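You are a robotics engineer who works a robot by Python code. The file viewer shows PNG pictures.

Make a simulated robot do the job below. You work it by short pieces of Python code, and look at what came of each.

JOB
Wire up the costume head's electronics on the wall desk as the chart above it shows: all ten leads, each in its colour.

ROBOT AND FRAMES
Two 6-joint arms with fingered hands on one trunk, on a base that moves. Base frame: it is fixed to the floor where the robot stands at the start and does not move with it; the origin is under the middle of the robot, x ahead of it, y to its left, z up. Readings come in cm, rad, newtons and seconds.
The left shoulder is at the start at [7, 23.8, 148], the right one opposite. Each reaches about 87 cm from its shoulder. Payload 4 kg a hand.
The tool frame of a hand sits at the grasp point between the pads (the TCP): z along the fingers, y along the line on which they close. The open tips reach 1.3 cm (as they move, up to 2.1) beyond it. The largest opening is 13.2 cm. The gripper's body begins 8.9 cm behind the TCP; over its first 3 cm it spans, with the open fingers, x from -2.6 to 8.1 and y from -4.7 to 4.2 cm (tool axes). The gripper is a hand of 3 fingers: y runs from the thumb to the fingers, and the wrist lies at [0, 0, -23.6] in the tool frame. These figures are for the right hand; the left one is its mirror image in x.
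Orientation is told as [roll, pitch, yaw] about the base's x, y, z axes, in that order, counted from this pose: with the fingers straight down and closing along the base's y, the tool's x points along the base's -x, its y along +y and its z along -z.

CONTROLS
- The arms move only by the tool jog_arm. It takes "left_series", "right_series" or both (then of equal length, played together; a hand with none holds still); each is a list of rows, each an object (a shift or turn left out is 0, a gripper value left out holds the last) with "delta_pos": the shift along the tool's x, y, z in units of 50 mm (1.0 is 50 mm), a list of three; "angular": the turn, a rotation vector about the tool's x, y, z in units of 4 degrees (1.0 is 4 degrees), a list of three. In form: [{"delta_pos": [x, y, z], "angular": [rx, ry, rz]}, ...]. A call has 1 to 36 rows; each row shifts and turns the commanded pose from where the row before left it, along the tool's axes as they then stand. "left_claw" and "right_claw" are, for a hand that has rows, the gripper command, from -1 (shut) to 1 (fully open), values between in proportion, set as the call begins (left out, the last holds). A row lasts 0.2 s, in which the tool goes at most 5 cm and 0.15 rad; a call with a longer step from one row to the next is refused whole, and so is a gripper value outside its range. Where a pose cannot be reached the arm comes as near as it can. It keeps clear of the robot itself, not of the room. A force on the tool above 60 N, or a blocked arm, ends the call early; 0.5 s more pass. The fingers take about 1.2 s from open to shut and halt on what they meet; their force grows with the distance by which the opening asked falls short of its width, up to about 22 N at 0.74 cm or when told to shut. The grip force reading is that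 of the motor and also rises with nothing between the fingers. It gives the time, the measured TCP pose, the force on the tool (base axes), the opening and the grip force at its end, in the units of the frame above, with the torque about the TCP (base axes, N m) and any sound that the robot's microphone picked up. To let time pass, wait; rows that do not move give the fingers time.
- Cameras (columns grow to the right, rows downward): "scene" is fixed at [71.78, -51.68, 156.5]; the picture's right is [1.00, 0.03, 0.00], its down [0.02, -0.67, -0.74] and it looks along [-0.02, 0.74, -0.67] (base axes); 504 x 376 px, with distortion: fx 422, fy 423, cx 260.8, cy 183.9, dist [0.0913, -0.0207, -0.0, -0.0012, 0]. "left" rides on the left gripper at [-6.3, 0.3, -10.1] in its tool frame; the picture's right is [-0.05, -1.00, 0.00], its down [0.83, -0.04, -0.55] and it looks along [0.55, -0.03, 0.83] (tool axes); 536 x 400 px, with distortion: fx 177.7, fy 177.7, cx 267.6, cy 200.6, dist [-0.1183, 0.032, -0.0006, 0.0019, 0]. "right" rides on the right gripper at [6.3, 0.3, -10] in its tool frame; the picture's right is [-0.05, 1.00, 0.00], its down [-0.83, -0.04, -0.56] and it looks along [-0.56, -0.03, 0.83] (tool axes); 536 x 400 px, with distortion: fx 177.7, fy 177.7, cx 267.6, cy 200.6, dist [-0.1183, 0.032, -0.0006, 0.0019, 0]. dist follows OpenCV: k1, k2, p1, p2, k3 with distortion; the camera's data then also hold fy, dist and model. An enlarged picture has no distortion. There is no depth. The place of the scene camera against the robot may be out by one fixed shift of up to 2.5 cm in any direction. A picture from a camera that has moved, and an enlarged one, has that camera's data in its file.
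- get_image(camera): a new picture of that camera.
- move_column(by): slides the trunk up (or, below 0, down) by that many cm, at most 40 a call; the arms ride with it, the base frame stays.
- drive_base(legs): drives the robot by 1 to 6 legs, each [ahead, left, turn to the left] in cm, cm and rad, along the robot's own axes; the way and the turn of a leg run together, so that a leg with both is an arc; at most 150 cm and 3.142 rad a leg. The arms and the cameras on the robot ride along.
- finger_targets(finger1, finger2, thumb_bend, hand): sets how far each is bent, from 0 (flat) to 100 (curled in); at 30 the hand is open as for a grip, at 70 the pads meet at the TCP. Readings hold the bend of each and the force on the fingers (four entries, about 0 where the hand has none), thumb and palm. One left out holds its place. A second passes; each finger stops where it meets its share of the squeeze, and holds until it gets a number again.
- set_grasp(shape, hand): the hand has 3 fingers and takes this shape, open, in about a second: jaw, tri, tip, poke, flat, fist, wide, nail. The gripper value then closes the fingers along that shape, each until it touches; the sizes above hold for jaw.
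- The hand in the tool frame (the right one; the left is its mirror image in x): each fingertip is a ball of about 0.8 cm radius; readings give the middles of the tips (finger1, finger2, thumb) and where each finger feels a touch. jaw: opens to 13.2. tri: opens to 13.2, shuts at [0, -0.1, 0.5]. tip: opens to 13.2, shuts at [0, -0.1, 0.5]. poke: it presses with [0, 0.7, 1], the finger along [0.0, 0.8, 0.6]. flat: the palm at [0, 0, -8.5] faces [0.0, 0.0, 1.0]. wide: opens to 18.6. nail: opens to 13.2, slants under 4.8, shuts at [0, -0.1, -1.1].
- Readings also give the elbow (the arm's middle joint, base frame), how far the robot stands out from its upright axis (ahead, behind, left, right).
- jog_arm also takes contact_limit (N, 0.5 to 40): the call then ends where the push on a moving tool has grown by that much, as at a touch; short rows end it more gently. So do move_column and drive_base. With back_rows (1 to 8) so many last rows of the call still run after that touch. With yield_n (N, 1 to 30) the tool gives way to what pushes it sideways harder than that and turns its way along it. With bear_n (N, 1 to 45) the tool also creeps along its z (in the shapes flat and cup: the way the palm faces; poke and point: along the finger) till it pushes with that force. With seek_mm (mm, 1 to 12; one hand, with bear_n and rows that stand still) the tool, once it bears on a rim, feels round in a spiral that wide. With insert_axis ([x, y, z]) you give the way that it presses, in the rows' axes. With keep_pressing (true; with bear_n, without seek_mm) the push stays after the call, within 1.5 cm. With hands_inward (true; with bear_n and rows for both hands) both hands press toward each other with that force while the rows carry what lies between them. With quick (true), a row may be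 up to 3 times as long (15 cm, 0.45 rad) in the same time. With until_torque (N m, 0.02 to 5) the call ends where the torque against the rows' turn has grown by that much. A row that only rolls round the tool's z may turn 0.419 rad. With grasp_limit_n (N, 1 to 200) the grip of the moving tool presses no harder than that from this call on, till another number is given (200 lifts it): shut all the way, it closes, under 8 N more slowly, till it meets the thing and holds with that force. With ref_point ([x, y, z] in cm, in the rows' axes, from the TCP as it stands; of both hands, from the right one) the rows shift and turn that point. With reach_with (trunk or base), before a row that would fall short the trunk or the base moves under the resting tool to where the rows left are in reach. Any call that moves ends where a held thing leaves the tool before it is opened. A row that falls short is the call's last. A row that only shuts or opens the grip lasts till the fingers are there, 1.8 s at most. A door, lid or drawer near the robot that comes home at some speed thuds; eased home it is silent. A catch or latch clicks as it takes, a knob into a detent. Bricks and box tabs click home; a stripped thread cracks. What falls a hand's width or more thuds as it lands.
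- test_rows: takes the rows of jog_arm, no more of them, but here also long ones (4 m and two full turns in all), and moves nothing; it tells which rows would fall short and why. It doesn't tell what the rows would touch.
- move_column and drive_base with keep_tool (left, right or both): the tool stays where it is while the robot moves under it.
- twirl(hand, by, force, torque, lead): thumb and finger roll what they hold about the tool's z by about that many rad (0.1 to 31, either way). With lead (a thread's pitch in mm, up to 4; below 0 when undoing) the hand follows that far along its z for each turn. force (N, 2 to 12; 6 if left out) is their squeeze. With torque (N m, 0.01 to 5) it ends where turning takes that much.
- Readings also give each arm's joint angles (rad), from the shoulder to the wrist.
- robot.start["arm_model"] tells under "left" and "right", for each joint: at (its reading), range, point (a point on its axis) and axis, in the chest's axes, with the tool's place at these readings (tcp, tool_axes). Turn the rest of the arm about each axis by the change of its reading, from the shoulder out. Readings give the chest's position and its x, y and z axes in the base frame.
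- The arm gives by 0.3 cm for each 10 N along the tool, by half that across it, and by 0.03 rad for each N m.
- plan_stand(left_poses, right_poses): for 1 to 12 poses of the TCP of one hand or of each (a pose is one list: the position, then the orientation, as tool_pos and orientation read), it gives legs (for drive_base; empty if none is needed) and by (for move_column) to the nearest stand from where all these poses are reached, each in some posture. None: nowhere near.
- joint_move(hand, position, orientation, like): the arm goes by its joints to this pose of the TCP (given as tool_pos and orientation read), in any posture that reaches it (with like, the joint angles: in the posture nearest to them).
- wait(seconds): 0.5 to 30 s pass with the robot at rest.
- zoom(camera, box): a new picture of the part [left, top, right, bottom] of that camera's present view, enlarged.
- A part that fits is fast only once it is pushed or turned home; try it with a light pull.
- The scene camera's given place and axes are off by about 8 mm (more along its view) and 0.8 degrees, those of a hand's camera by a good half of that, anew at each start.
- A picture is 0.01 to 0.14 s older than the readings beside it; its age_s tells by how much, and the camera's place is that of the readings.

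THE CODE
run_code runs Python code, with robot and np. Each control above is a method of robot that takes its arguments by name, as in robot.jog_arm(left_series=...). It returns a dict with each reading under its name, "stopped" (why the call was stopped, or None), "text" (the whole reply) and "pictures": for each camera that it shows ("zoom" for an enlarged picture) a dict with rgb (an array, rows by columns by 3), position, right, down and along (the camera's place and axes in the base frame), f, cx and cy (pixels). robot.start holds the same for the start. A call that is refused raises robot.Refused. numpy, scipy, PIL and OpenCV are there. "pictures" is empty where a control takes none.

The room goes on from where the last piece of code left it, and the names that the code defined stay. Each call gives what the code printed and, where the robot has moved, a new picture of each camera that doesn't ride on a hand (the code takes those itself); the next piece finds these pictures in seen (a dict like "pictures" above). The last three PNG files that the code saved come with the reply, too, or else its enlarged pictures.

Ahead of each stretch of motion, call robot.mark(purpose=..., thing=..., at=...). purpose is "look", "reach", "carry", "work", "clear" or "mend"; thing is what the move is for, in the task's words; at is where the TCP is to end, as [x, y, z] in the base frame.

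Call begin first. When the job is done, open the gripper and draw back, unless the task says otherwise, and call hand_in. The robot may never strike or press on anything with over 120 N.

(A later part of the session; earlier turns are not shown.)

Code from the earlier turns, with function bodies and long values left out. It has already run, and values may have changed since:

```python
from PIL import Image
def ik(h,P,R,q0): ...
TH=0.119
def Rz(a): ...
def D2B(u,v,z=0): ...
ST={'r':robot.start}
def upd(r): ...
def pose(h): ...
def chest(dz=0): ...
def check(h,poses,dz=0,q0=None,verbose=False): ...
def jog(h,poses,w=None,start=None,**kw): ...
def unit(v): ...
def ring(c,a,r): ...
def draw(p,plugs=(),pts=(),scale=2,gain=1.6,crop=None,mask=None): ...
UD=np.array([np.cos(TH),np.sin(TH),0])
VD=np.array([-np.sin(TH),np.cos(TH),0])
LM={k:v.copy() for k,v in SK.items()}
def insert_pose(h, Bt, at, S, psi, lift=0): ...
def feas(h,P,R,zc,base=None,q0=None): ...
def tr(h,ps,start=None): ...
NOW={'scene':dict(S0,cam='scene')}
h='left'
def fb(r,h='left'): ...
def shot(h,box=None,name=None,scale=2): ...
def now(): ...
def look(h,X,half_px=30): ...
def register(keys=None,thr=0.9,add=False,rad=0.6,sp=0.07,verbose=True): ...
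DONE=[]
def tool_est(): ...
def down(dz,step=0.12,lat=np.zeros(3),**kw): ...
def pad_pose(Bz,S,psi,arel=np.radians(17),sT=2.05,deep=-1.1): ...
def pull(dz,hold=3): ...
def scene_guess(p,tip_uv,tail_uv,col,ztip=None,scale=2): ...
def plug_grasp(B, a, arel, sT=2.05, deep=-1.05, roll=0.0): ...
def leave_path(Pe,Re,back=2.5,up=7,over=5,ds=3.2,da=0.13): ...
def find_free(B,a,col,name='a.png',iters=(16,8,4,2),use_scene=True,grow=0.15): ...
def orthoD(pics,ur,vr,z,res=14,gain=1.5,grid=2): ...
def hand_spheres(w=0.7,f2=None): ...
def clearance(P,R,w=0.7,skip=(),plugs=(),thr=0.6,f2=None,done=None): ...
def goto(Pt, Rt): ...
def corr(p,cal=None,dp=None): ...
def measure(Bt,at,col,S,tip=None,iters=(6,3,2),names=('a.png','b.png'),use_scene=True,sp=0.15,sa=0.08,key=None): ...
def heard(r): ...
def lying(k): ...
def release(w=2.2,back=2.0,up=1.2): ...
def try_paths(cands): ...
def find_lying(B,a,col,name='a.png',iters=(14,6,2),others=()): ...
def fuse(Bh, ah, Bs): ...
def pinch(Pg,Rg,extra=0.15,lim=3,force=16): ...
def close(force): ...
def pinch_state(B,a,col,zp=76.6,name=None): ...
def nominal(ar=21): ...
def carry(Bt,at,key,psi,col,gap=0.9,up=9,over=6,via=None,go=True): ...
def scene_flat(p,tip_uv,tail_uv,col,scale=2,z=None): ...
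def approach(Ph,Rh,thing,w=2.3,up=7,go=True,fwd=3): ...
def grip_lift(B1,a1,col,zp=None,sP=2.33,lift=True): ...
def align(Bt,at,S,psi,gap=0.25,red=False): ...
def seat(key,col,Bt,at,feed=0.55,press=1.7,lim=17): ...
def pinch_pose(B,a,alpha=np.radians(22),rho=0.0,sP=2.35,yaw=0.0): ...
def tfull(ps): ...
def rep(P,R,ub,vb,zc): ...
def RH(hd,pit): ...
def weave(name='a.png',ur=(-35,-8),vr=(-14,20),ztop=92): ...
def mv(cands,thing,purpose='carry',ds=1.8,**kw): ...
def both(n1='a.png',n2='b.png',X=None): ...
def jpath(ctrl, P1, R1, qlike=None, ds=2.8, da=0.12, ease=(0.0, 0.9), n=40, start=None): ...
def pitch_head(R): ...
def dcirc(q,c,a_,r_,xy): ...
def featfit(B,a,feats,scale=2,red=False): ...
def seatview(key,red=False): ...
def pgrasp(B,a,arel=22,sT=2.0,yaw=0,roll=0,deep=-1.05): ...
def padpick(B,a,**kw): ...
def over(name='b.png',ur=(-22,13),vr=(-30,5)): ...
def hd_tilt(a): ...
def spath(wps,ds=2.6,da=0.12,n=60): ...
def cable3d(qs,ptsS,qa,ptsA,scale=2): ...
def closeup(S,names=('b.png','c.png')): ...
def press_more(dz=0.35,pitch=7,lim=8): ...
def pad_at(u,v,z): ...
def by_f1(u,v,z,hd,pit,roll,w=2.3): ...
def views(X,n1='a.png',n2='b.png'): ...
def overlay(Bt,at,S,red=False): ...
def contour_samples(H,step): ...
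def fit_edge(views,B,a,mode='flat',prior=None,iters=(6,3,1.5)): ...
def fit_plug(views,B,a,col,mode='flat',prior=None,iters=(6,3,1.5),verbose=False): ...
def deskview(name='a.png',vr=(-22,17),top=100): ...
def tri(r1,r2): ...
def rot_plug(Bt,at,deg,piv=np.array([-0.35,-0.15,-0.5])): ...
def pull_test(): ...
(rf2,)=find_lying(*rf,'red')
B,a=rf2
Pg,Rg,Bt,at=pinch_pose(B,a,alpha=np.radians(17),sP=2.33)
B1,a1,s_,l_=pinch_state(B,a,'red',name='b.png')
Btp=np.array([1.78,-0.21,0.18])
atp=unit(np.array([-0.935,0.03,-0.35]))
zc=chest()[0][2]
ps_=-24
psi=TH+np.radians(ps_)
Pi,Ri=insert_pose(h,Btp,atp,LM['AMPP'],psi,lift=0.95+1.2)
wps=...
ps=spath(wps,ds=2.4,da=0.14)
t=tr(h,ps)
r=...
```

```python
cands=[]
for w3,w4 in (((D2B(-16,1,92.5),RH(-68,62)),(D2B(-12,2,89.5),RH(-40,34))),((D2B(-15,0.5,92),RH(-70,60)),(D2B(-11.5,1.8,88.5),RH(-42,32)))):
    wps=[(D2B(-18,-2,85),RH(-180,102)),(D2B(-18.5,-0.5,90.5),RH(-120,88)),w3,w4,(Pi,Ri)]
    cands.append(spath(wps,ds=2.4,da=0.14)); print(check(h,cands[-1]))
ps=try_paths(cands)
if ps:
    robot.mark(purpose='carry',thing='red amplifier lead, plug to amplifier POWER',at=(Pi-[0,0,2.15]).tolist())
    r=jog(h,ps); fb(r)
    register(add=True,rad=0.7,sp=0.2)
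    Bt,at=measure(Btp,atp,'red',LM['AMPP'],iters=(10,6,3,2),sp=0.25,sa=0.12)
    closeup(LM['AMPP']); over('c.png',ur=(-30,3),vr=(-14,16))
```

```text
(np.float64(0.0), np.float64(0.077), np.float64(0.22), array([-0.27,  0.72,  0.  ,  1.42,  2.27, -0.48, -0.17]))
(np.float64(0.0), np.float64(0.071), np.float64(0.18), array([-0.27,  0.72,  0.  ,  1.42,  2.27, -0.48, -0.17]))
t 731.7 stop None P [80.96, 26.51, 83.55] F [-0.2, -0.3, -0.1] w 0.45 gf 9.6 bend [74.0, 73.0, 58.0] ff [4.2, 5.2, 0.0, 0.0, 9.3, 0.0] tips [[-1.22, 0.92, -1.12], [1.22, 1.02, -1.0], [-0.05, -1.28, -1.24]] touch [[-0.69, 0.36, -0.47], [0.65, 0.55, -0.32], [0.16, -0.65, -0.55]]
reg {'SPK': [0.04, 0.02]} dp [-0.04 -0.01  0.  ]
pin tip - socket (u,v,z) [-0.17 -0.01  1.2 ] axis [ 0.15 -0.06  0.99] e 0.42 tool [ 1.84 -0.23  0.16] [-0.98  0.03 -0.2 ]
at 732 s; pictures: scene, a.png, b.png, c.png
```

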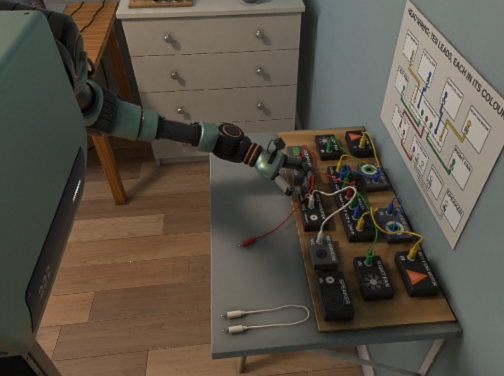

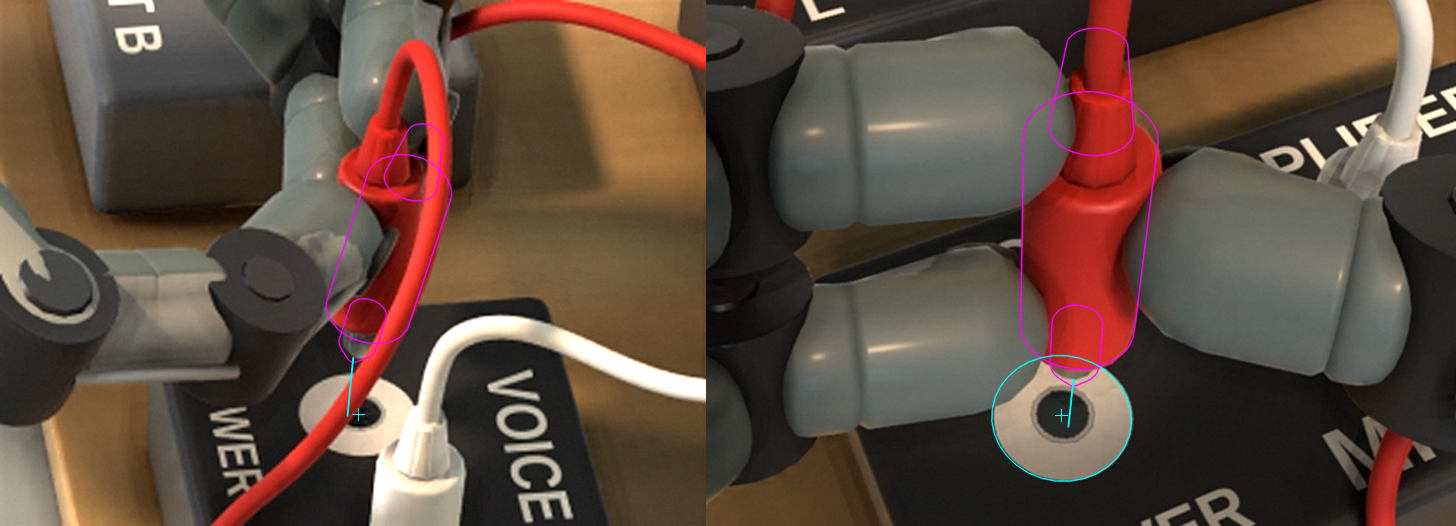

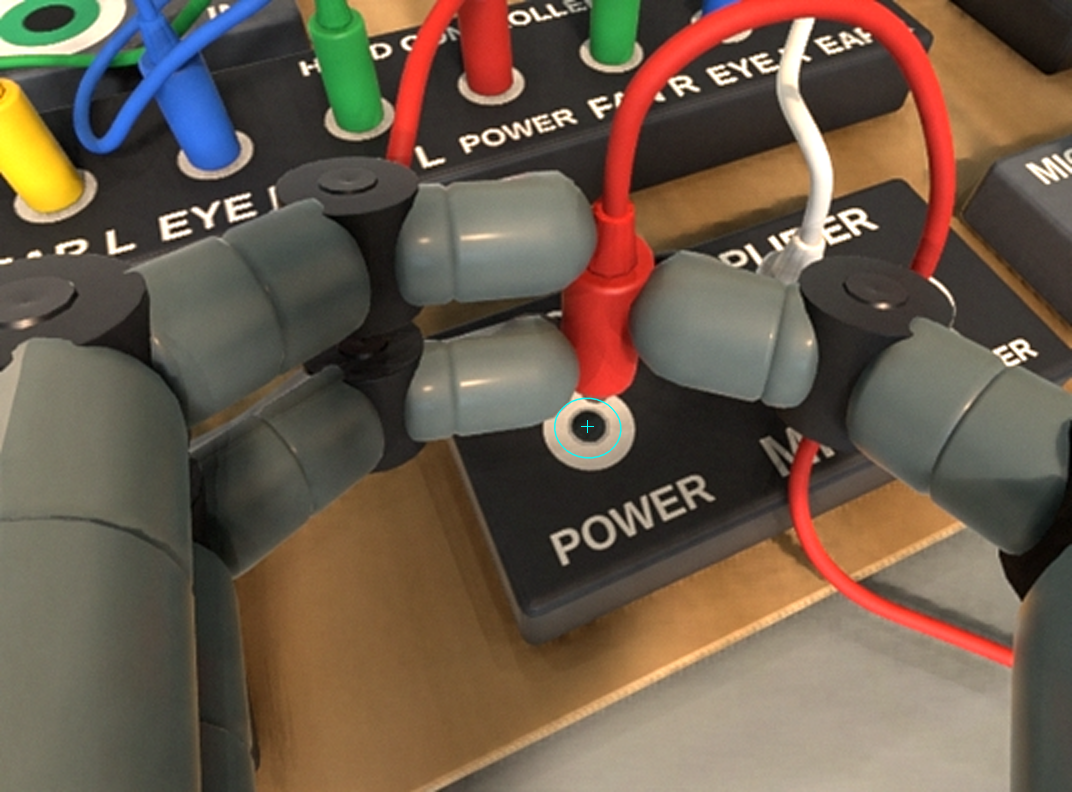

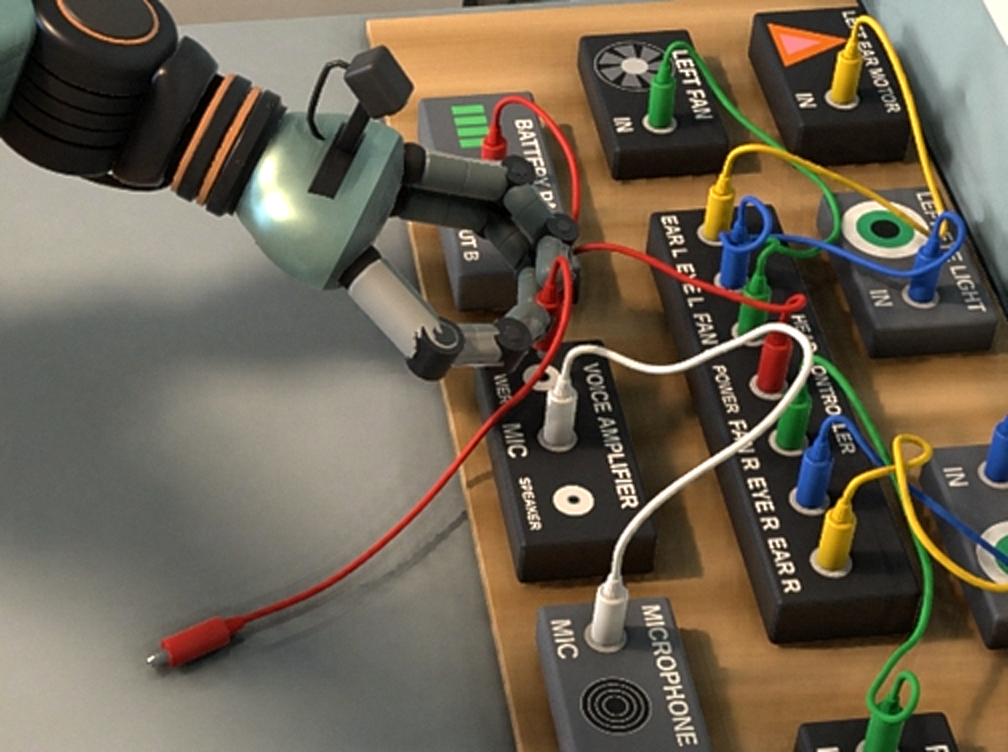

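```python
T=Bt-at*0.95; at=atp.copy(); Bt=T+at*0.95; print(Bt,at)
r=align(Bt,at,LM['AMPP'],psi,gap=0.3,red=True); fb(r)
qa,qs=overlay(Bt,at,LM['AMPP'],red=True)
```

```text
[ 1.88 -0.23  0.02] [-0.94  0.03 -0.35]
t 733.1 stop None P [81.0, 26.67, 82.5] F [-0.1, -0.1, -0.5] w 0.38 gf 10.2 bend [74.0, 73.0, 58.0] ff [4.0, 5.3, 0.0, 0.0, 9.2, 0.0] tips [[-1.22, 0.92, -1.12], [1.22, 1.02, -1.0], [-0.05, -1.28, -1.24]] touch [[-0.82, 0.36, -0.53], [0.8, 0.49, -0.36], [0.28, -0.76, -0.43]]
predicted tip-socket [-0.11  0.12  0.16] axis [-0. -0.  1.]
at 733 s; pictures: scene, a.png
```

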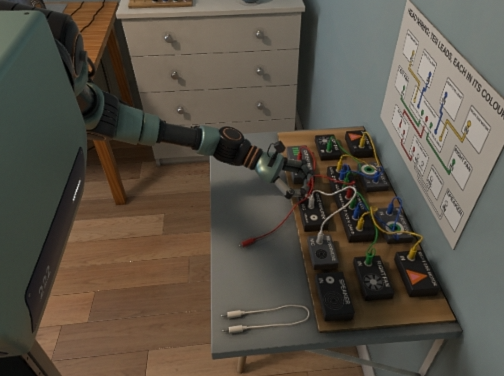

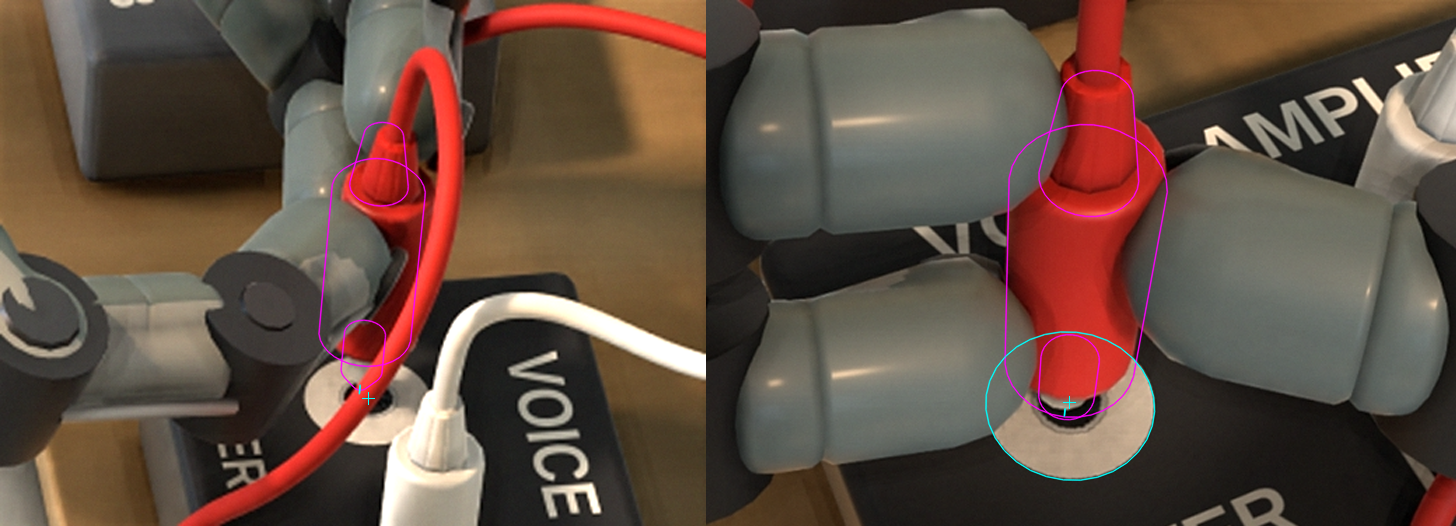

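```python
NOW['d']=np.array([0.03,0.05,0.25]); Bt=np.array([1.79,-0.23,0.16])
ok=seat('AMPP','red',Bt,at,feed=0.4,press=1.4); print(ok)
if ok: F=pull_test()
seatview('AMPP',True)
```

```text
feed: depth 0.17 [-0.5, 0.0, 4.2] False []
t 736.6 stop None P [81.1, 26.53, 81.2] F [-2.1, 1.8, 14.8] w 0.32 gf 22.3 bend [74.0, 73.0, 89.0] ff [12.2, 13.7, 0.1, 0.0, 22.7, 0.1] tips [[-1.18, 0.91, -1.11], [1.16, 1.08, -1.03], [0.05, -1.19, -1.14]] touch [[-0.92, 0.44, -0.56], [1.06, 0.57, -0.28], [0.38, -0.73, -0.51]]
  >> ['heard: snap']
depth 1.05
True
pull F -3.3 moved -0.03 []
at 739 s; pictures: scene, a.png
```

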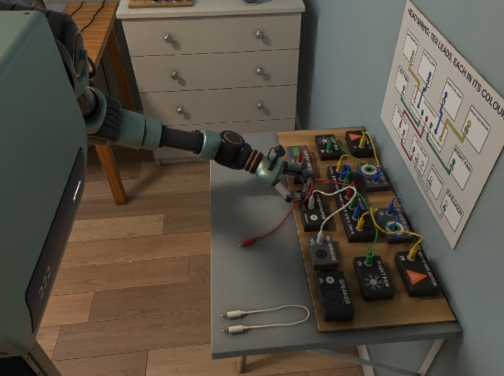

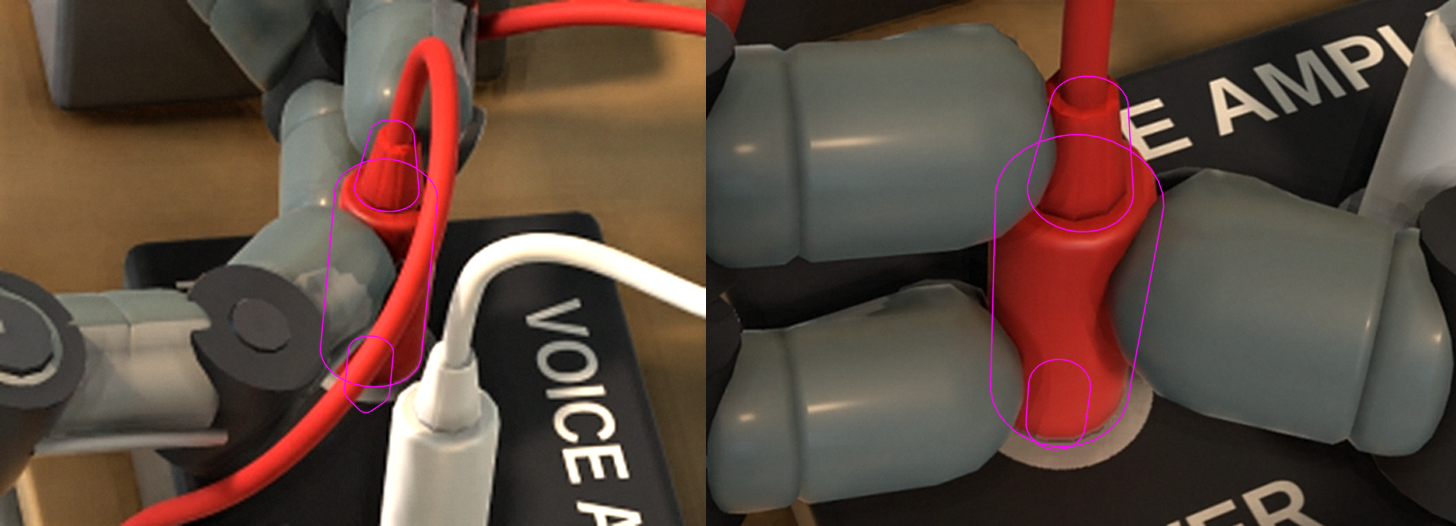

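```python
def flush(k,name='b.png'):
    register(verbose=False); S=LM[k]
    p=look('left',[S-[0,0,0.5],S+[0,0,1.0],S+VD*1.2,S-VD*1.2,S-UD*1.2],3); q=corr(p,dp=NOW['dp'])
    Image.fromarray(draw(q,pts=[ring(S,[0,0,1],0.86),ring(S,[0,0,1],0.615)],gain=1.6,scale=2)).save(name)
flush('AMPP')
```

```text
at 739 s; pictures: b.png
```

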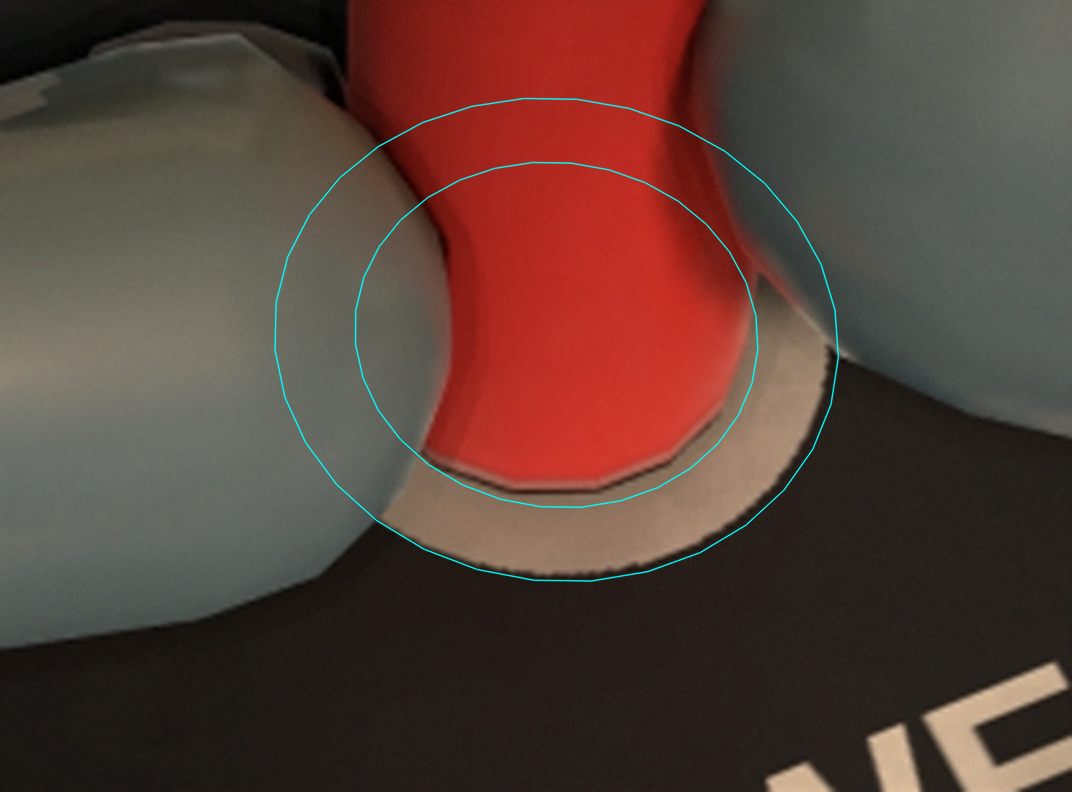

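```python
DONE.append('AMPP')
r=release(w=2.3,back=2.4,up=1.8)
pT=look('scene',[D2B(-32,-14,76),D2B(-32,3,76),D2B(-8,5,84),D2B(-10,-14,79)],3); Image.fromarray(draw(corr(pT),gain=1.8,scale=2)).save('b.png')
```

```text
release None [-0.2, -0.3, 0.3] [0.0, 0.0, 0.0, 0.1, 0.0, 0.0] []
at 742 s; pictures: scene, b.png
```

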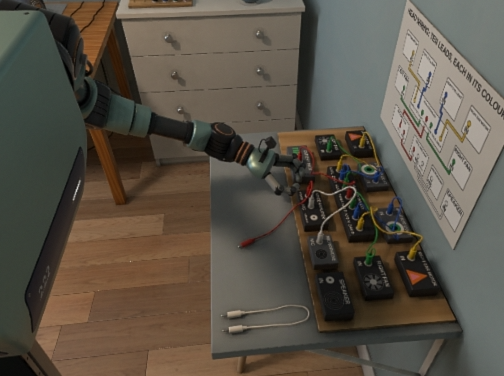

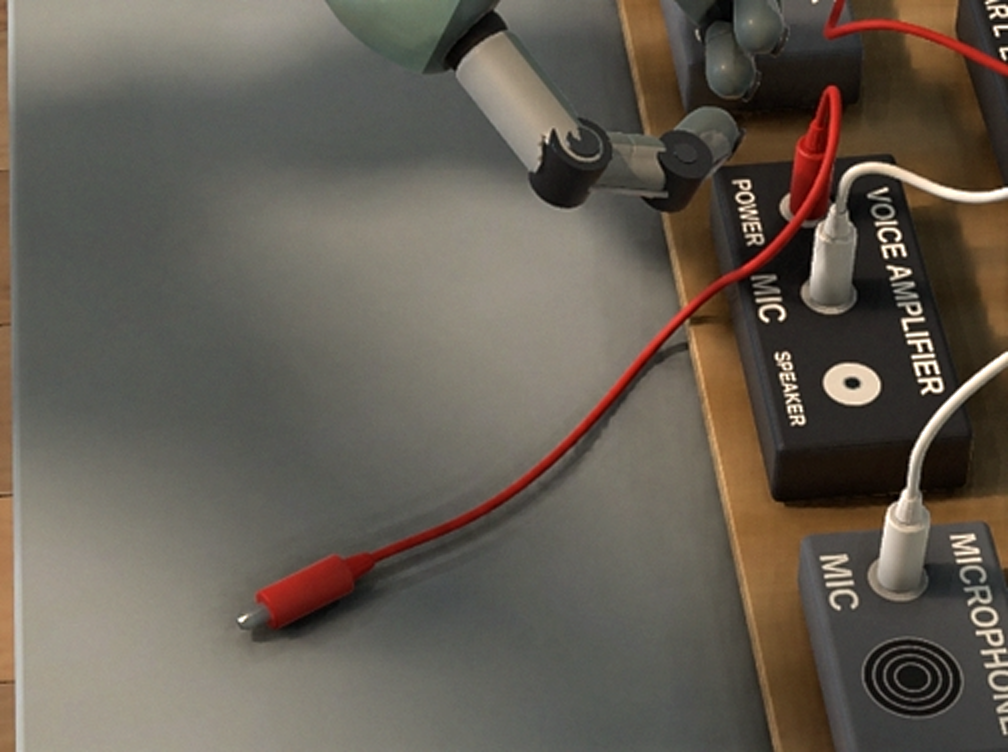

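```python
rn=scene_flat(pT,(238,623),(373,556),'red')
B,a=rn; Pg,Rg,_,_=pinch_pose(B,a,alpha=np.radians(17),sP=2.33)
print(feas(h,Pg,Rg,chest()[0][2]))
P,R=pose(h); Ph=Pg+[0,0,3.0]
cands=[spath([(D2B(-15,2.5,85.5),RH(-22,38)),(D2B(-20,-2,86),RH(-8,70)),(D2B(-24.5,-7,83),RH(14,96)),(Ph,Rg)],ds=2.6,da=0.14)]
print(check(h,cands[0]),len(cands[0]))
ps=try_paths(cands)
if ps and 'short' not in tr(h,ps+[(Pg-[0,0,0.5],Rg)]):
    print([(i,clearance(p,r_,2.3,thr=1.0)) for i,(p,r_) in enumerate(ps) if clearance(p,r_,2.3,thr=1.0)])
    robot.mark(purpose='reach',thing='red amplifier lead, free plug',at=Pg.tolist())
    r=jog(h,ps); fb(r)
    register(add=False,sp=0.15)
    (rn2,)=find_lying(*rn,'red')
```

```text
scene [-28.   -10.27  76.6 ] heading 27.0 len 4.66 (4.57) e 0.15
(array([-0.02,  0.3 ,  0.  ,  1.7 ,  0.46, -1.93,  2.12]), np.float64(1.8191145198820868e-08), np.float64(0.07564290531905038))
(np.float64(0.04), np.float64(0.0), np.float64(0.75), array([-0.01,  0.33,  0.  ,  1.78,  0.51, -2.01,  2.17])) 13
[]
t 745.5 stop None P [65.4, 13.43, 79.33] F [0.0, 0.4, -0.2] w 2.32 gf 0.1 bend [68.0, 69.0, 53.0] ff [0.0, 0.1, 0.0, 0.0, 0.0, 0.0] tips [[-1.18, 2.04, -1.14], [1.24, 1.9, -1.1], [0.08, -2.05, -1.17]] touch None
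reg {} dp [0. 0. 0.]
red [-27.96 -10.32  76.6 ] moved [ 0.05 -0.05] heading 27.1 e 0.15
at 746 s; pictures: scene, a.png
```

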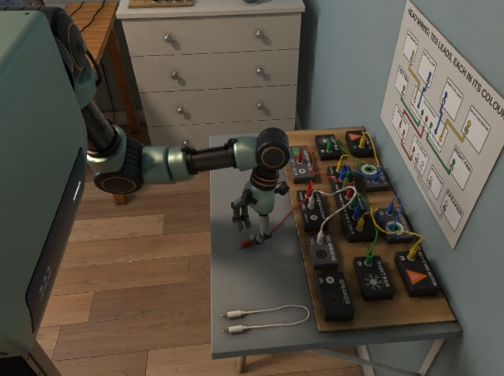

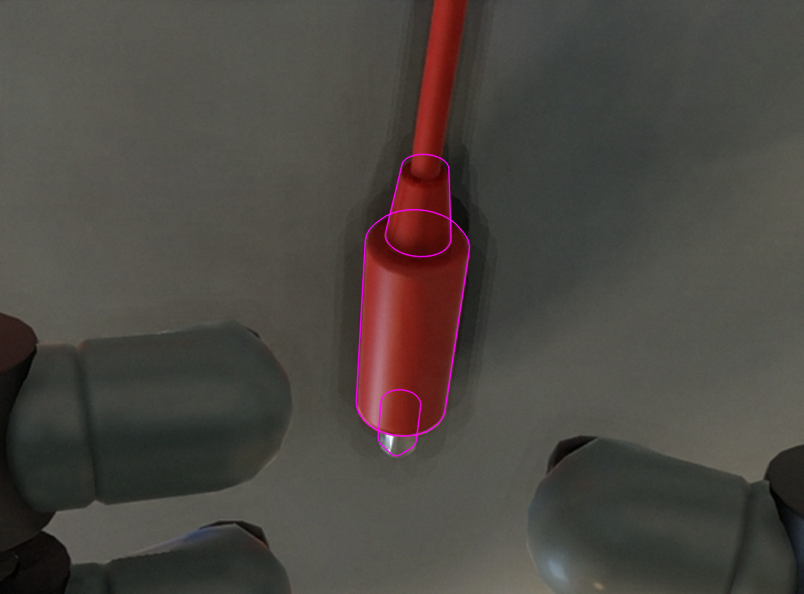

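```python
B,a=rn2
Pg,Rg,Bt,at=pinch_pose(B,a,alpha=np.radians(17),sP=2.33)
r=pinch(Pg,Rg,extra=0.7,lim=2.5)
B1,a1,s_,l_=pinch_state(B,a,'red',name='b.png')
if abs(l_)<0.3 and abs(s_-2.3)<0.35 and (r['stopped'] or r['left_finger forces'][0]>0.8):
    r=grip_lift(B1,a1,'red',sP=2.3)
    P,R=tool_est(); Bt=np.array([1.75,-0.2,0.2]); at=unit(np.array([-0.92,0,-0.38]))
    B2,a2=find_free(P+R@Bt,R@at,'red',iters=(10,6,3,2))
    P,R=tool_est(); Bt,at=R.T@(B2-P),R.T@a2; print('tool',Bt,at)
    zc=chest()[0][2]
    for ps_ in (15,20,25,30,35):
        Pi,Ri=insert_pose(h,Bt,at,LM['OUTB'],TH+np.radians(ps_)); 
        print(ps_,clearance(Pi,Ri,0.45,thr=1.2),clearance(Pi,Ri,2.3,thr=1.2),[(z_,s[0][4:].round(2).tolist(),round(float(s[1]),2)) for z_ in (0,-3,-5) for s in [feas(h,Pi,Ri,zc+z_,q0=[-0.3,0.5,0,1.5,-0.7,-0.4,2.5])]])
```

```text
t 748.8 stop None P [65.52, 13.34, 76.21] F [-0.8, 1.6, 2.0] w 2.33 gf 0.1 bend [69.0, 69.0, 53.0] ff [1.7, 0.0, 0.0, 0.0, 0.0, 0.0] tips [[-1.26, 1.89, -1.12], [1.24, 1.9, -1.1], [0.08, -2.05, -1.17]] touch [[-1.58, 1.42, -0.37], None, None]
pose err [ 0.04  0.01 -0.3 ]
red [-27.86 -10.24  76.6 ] moved [0.1  0.08] heading 26.9 e 0.20
pinch at s 2.33 lat -0.07 dz -0.37
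red [-27.86 -10.24  76.6 ] moved [0. 0.] heading 26.9 e 0.20
pinch at s 2.33 lat -0.07 dz -0.37
t 750.4 stop None P [65.66, 13.23, 76.08] F [-0.55, 0.19, 1.73] w 0.53 gf 10.0 bend [74.0, 73.0, 89.0] ff [4.2, 5.4, 0.1, 0.1, 8.0, 0.0] tips [[-1.26, 0.87, -1.26], [1.17, 0.98, -1.01], [-0.02, -1.28, -1.21]] touch [[-0.88, 0.27, -0.78], [0.7, 0.51, -0.28], [0.23, -0.71, -0.59]]
t 751.6 stop None P [65.61, 13.14, 78.45] F [-1.1, 0.4, -0.1] w 0.41 gf 9.5 bend [74.0, 73.0, 89.0] ff [4.1, 5.0, 0.0, 0.0, 7.4, 0.1] tips [[-1.19, 0.79, -1.06], [1.17, 0.98, -1.01], [-0.02, -1.28, -1.21]] touch [[-0.92, 0.23, -0.62], [0.73, 0.51, -0.26], [0.22, -0.75, -0.61]]
plug [-27.96 -10.64  79.12] heading 27.2 tilt -1.2 tip z 79.14 e 0.37
tool [ 1.89 -0.13 -0.03] [-0.96  0.01 -0.27]
15 {'bat': 0.16, 'pOUTA': 0.43} {'bat': 0.16, 'pOUTA': 0.41} [(0, [-0.76, -0.24, 3.0], 2.23), (-3, [-0.71, -0.3, 3.0], 1.79), (-5, [-0.67, -0.34, 3.0], 1.59)]
20 {'bat': 0.16, 'pOUTA': 0.7} {'bat': 0.18, 'pOUTA': 0.65} [(0, [-0.79, -0.33, 3.0], 2.08), (-3, [-0.74, -0.39, 3.0], 1.56), (-5, [-0.71, -0.43, 3.0], 1.29)]
25 {'bat': 0.17, 'pOUTA': 0.97} {'bat': 0.18, 'pOUTA': 0.91} [(0, [-0.82, -0.43, 3.0], 1.95), (-3, [-0.78, -0.48, 3.0], 1.34), (-5, [-0.75, -0.51, 3.0], 1.01)]
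30 {'bat': 0.17} {'bat': 0.18, 'pOUTA': 1.15} [(0, [-0.85, -0.51, 3.0], 1.86), (-3, [-0.82, -0.56, 3.0], 1.16), (-5, [-0.79, -0.59, 3.0], 0.75)]
35 {'bat': 0.17} {'bat': 0.18} [(0, [-0.88, -0.6, 3.0], 1.81), (-3, [-0.86, -0.64, 3.0], 1.03), (-5, [-0.84, -0.67, 3.0], 0.55)]
at 752 s; pictures: scene, b.png, a.png
```

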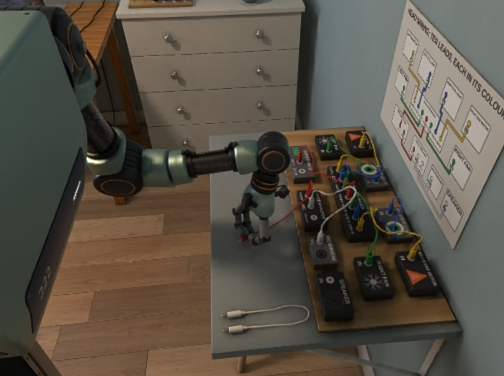

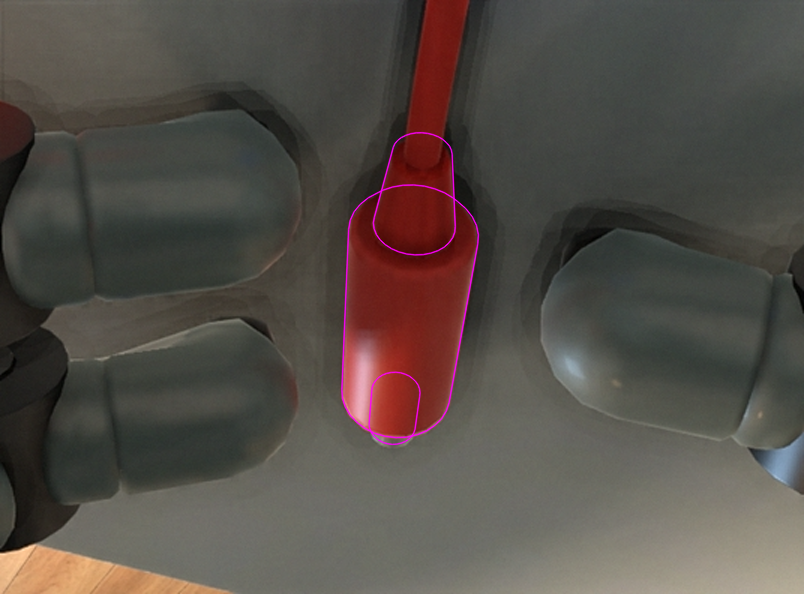

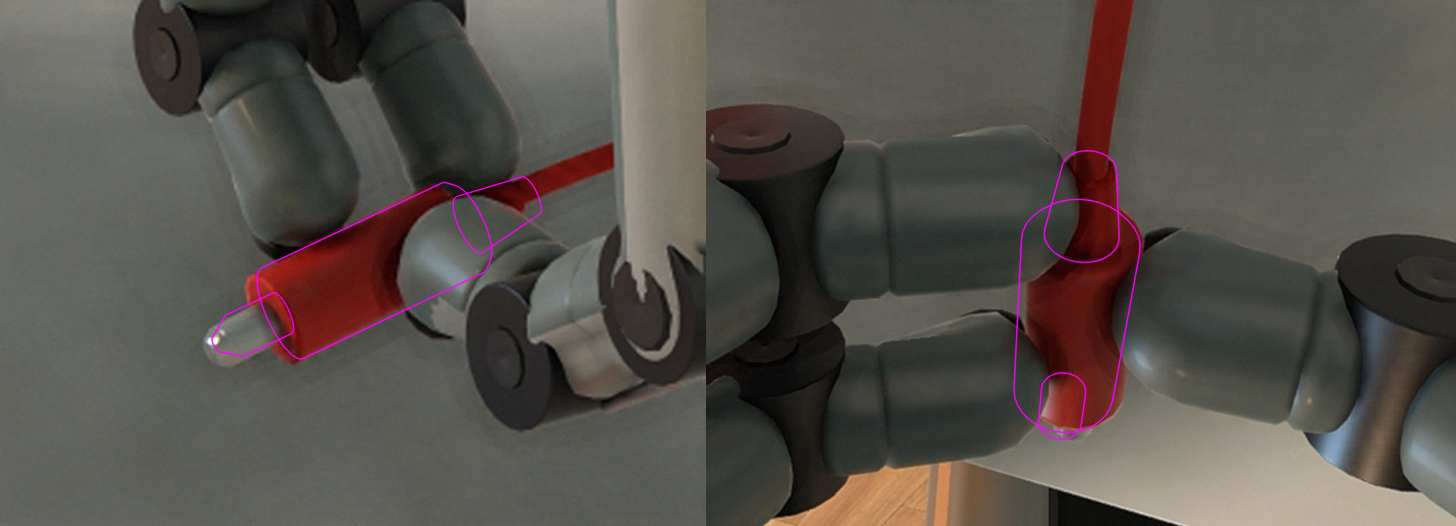

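```python
P,R=tool_est()
B2,a2=find_free(P+R@[1.8,-0.2,0.18],R@unit(np.array([-0.94,0.03,-0.33])),'red',iters=(8,4,2),use_scene=False)
P,R=tool_est(); print('tool',R.T@(B2-P),R.T@a2)
Btp=np.array([1.83,-0.2,0.15]); atp=unit(np.array([-0.945,0.02,-0.32]))
for vb in (-38.7,-35,-31):
  for ps_ in (22,28,34):
    Pi,Ri=insert_pose(h,Btp,atp,LM['OUTB'],TH+np.radians(ps_),lift=-0.6); o=[]
    for z_ in (129,125,122,119):
        c=D2B(-61.2,vb,z_); C=Rz(TH); s=ik(h,C.T@(Pi-c),C.T@Ri,[-0.3,0.5,0,1.5,-0.7,-0.4,2.5]); o.append((z_,s[0][[0,1,4,5,6]].round(2).tolist(),round(float(s[1]),2)))
    print(vb,ps_,o)
print(ST['r']['text'][-900:])
```

```text
plug [-28.26 -10.97  78.82] heading 28.8 tilt -5.8 tip z 78.92 e 0.14
tool [ 2.21 -0.29  0.37] [-0.98  0.03 -0.19]
-38.7 22 [(129, [-0.27, 0.53, -0.81, -0.35, 3.0], 0.94), (125, [-0.33, 0.6, -0.74, -0.42, 3.0], 0.22), (122, [-0.37, 0.68, -0.65, -0.49, 2.99], 0.0), (119, [-0.4, 0.77, -0.56, -0.57, 2.98], 0.0)]
-38.7 28 [(129, [-0.25, 0.47, -0.84, -0.46, 3.0], 0.81), (125, [-0.3, 0.53, -0.78, -0.53, 3.0], 0.0), (122, [-0.33, 0.6, -0.66, -0.6, 2.93], 0.0), (119, [-0.35, 0.68, -0.57, -0.68, 2.91], 0.0)]
-38.7 34 [(129, [-0.22, 0.41, -0.88, -0.57, 3.0], 0.75), (125, [-0.26, 0.46, -0.8, -0.63, 2.97], 0.0), (122, [-0.28, 0.52, -0.7, -0.7, 2.9], 0.0), (119, [-0.3, 0.59, -0.6, -0.78, 2.86], 0.0)]
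-35 22 [(129, [-0.28, 0.43, -0.9, -0.37, 3.0], 0.44), (125, [-0.33, 0.5, -0.77, -0.45, 2.92], 0.0), (122, [-0.36, 0.57, -0.65, -0.53, 2.85], 0.0), (119, [-0.38, 0.65, -0.55, -0.61, 2.83], 0.0)]
-35 28 [(129, [-0.26, 0.37, -0.94, -0.48, 3.0], 0.36), (125, [-0.3, 0.43, -0.8, -0.55, 2.9], 0.0), (122, [-0.32, 0.48, -0.69, -0.63, 2.83], 0.0), (119, [-0.34, 0.55, -0.59, -0.71, 2.78], 0.0)]
-35 34 [(129, [-0.22, 0.31, -0.98, -0.58, 3.0], 0.35), (125, [-0.26, 0.35, -0.85, -0.65, 2.9], 0.0), (122, [-0.28, 0.4, -0.75, -0.72, 2.82], 0.0), (119, [-0.29, 0.45, -0.66, -0.8, 2.76], 0.0)]
-31 22 [(129, [-0.29, 0.32, -1.01, -0.38, 2.99], 0.0), (125, [-0.33, 0.38, -0.78, -0.47, 2.8], 0.0), (122, [-0.35, 0.43, -0.66, -0.55, 2.72], 0.0), (119, [-0.36, 0.49, -0.57, -0.63, 2.67], 0.0)]
-31 28 [(129, [-0.26, 0.26, -1.05, -0.49, 2.99], 0.0), (125, [-0.29, 0.3, -0.85, -0.57, 2.81], 0.0), (122, [-0.31, 0.34, -0.74, -0.64, 2.72], 0.0), (119, [-0.32, 0.38, -0.64, -0.72, 2.65], 0.0)]
-31 34 [(129, [-0.23, 0.19, -1.1, -0.59, 3.0], 0.01), (125, [-0.26, 0.23, -0.93, -0.66, 2.83], 0.0), (122, [-0.27, 0.26, -0.82, -0.73, 2.73], 0.0), (119, [-0.27, 0.29, -0.73, -0.8, 2.65], 0.0)]
eft_joint angles: [-0.021, 0.314, 0.0, 1.77, 0.482, -1.988, 2.154]
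left_elbow: [39.72, 14.25, 98.44]
right_tool_pos: [48.64, -55.82, 64.67]
right_orientation: [-0.002, 0.148, -3.019]
right_force: [0.2, 0.1, -0.1]
right_torque: [-0.04, 0.03, -0.01]
right_grip_width: 2.55
right_gripper_force: 0.1
right_shape: tip
right_bend: [62.0, 62.0, 62.0]
right_finger forces: [0.0, 0.1, 0.0, 0.0, 0.0, 0.1]
right_fingertips: [[1.21, 2.09, 0.47], [-1.14, 2.08, 0.54], [0.03, -2.15, 0.4]]
right_joint angles: [-0.99, 0.524, 0.0, 1.838, 0.347, -0.675, 1.775]
right_elbow: [24.36, -61.2, 111.77]
left joints allow a turn about the tool's z of: [5.061, -0.698]
trunk travel left (down, up): [-73.9, 20.1]
robot x, y, heading: [34.49, -19.82, 0.114]
stands out: [45.8, 26.2, 39.7, 46.6]
chest position: [34.44, -20.19, 129.34]
chest axes: [[0.9932, 0.1165, -0.0004], [-0.1165, 0.9932, 0.0002], [0.0005, -0.0001, 1.0]]
at 752 s; pictures: a.png
```

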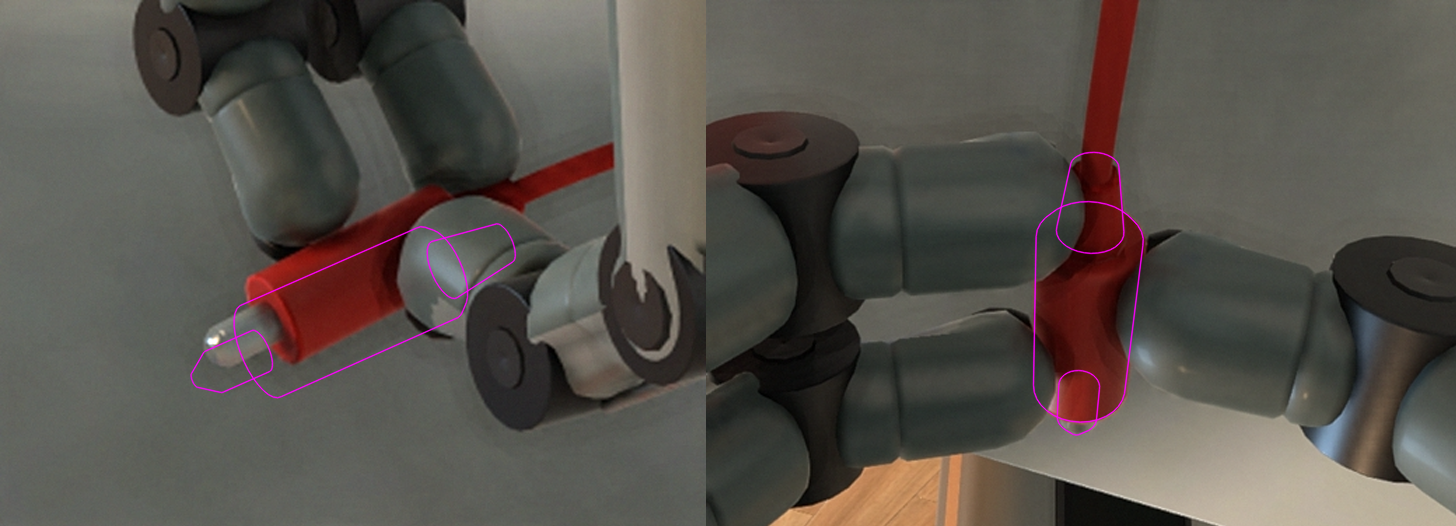

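```python
ps_=30; psi=TH+np.radians(ps_)
Pi,Ri=insert_pose(h,Btp,atp,LM['OUTB'],psi,lift=0.95+1.2)
cands=[]
for w in ([(D2B(-24,-7.5,83.5),RH(27,95)),(D2B(-19,0,90),RH(28,66)),(D2B(-13,8,93.5),RH(30,36)),(Pi+[0,0,8],Ri)],[(D2B(-23,-8,83),RH(27,92)),(D2B(-17,-1,90),RH(32,62)),(D2B(-12,7,93),RH(33,36)),(Pi+[0,0,8],Ri)]):
    cands.append(spath(w,ds=2.6,da=0.13)); print(len(cands[-1]),check(h,cands[-1]))
ps=try_paths(cands)
if ps:
    print([(i,clearance(p,r_,0.5,thr=2.0)) for i,(p,r_) in enumerate(ps) if clearance(p,r_,0.5,thr=2.0)])
    robot.mark(purpose='carry',thing='red amplifier lead, plug to battery OUT B',at=(Pi-[0,0,2.15]).tolist())
    r=jog(h,ps); fb(r)
    over('c.png',ur=(-24,3),vr=(-14,20)); Image.fromarray(draw(corr(now()),gain=1.5,scale=2)).save('b.png')
```

```text
14 (np.float64(0.0), np.float64(0.029), np.float64(0.24), array([-0.35,  0.68,  0.  ,  1.87, -0.56, -0.73,  2.91]))
13 (np.float64(0.0), np.float64(0.046), np.float64(0.23), array([-0.35,  0.68,  0.  ,  1.87, -0.56, -0.73,  2.91]))
[]
t 754.9 stop None P [79.11, 37.07, 91.69] F [-0.2, 0.6, -0.6] w 0.29 gf 9.9 bend [74.0, 73.0, 89.0] ff [6.0, 7.6, 0.0, 0.0, 11.7, 0.0] tips [[-1.19, 0.79, -1.06], [1.17, 0.98, -1.01], [0.04, -1.14, -1.16]] touch [[-0.94, 0.32, -0.63], [0.85, 0.5, -0.31], [0.12, -0.63, -0.5]]
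at 755 s; pictures: scene, c.png, b.png
```

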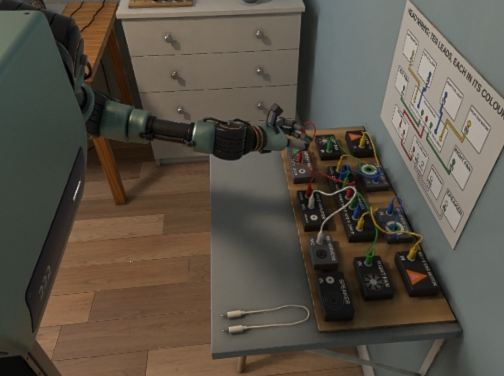

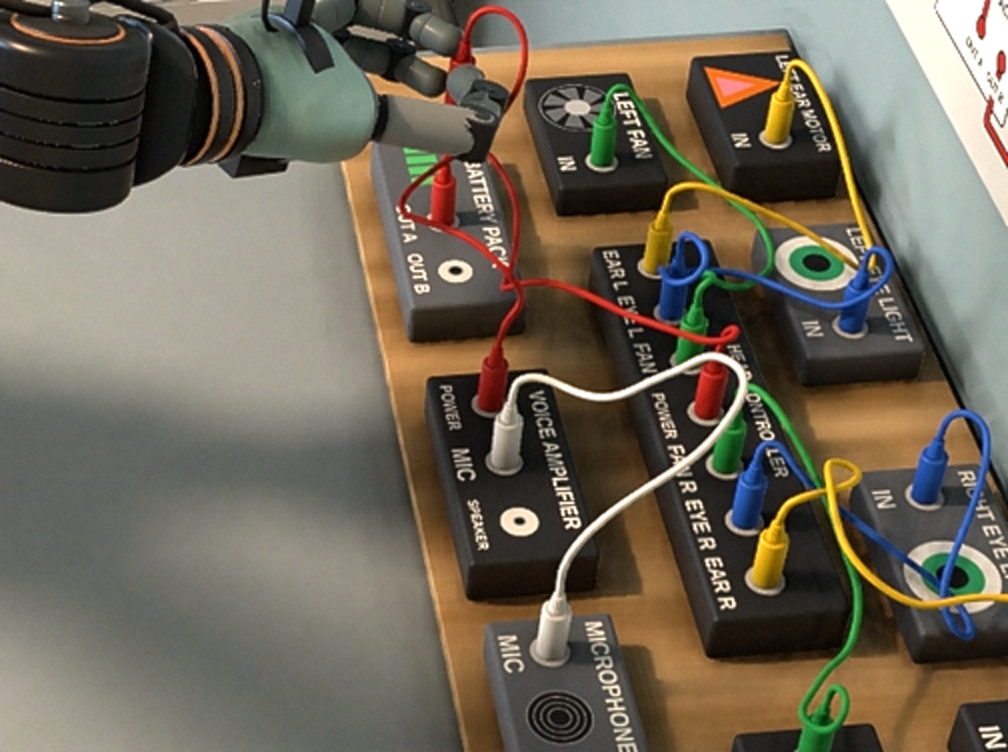

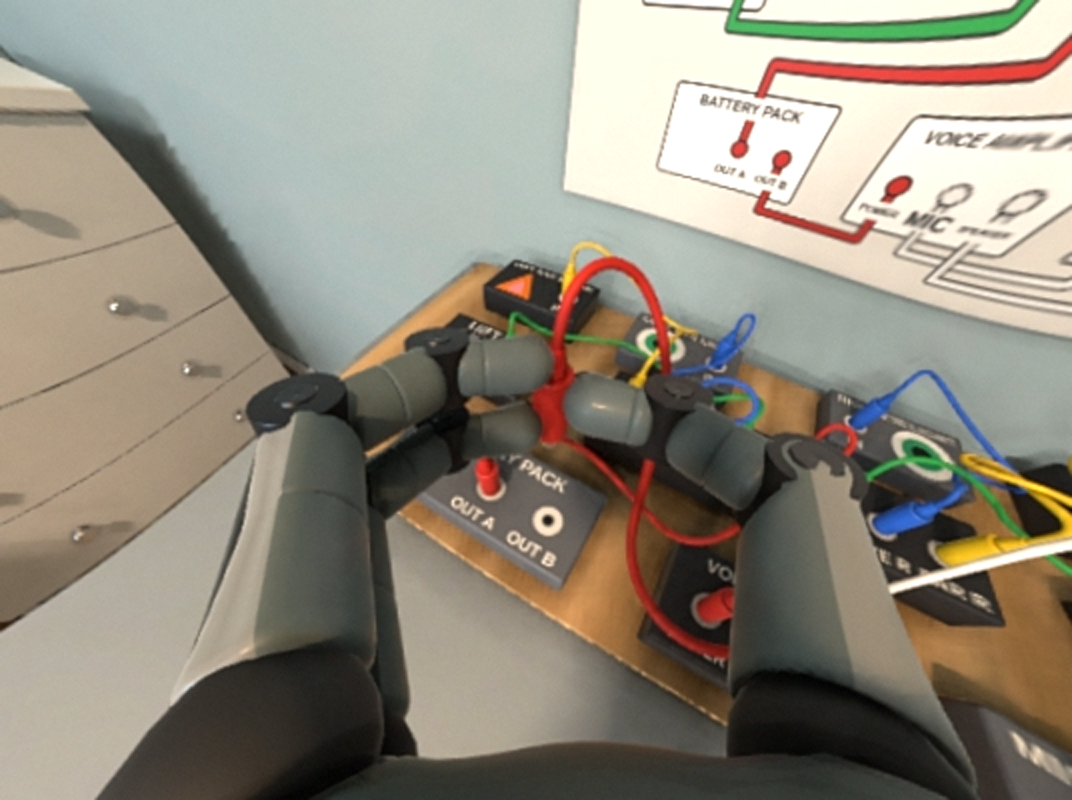

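```python
r=upd(robot.move_column(by=-7.9)); fb(r); print(r['left_joint angles'])
register(add=True,rad=0.7,sp=0.2)
Bt,at=measure(Btp,atp,'red',LM['OUTB'],iters=(10,6,3,2),sp=0.25,sa=0.12)
closeup(LM['OUTB'])
```

```text
t 756.4 stop None P [79.3, 37.09, 83.81] F [-0.6, -0.6, 0.9] w 0.26 gf 9.5 bend [74.0, 73.0, 88.0] ff [5.7, 6.3, 0.0, 0.1, 9.9, 0.0] tips [[-1.19, 0.79, -1.06], [1.16, 0.96, -0.88], [0.04, -1.14, -1.16]] touch [[-0.86, 0.24, -0.61], [0.86, 0.51, -0.3], [0.13, -0.56, -0.57]]
[-0.36, 0.705, 0.0, 1.874, -0.562, -0.737, 2.946]
reg {} dp [0. 0. 0.]
pin tip - socket (u,v,z) [-0.42  0.35  1.68] axis [0.   0.02 1.  ] e 0.27 tool [ 1.67 -0.14 -0.16] [-0.95  0.03 -0.31]
at 756 s; pictures: scene, a.png, b.png, c.png
```

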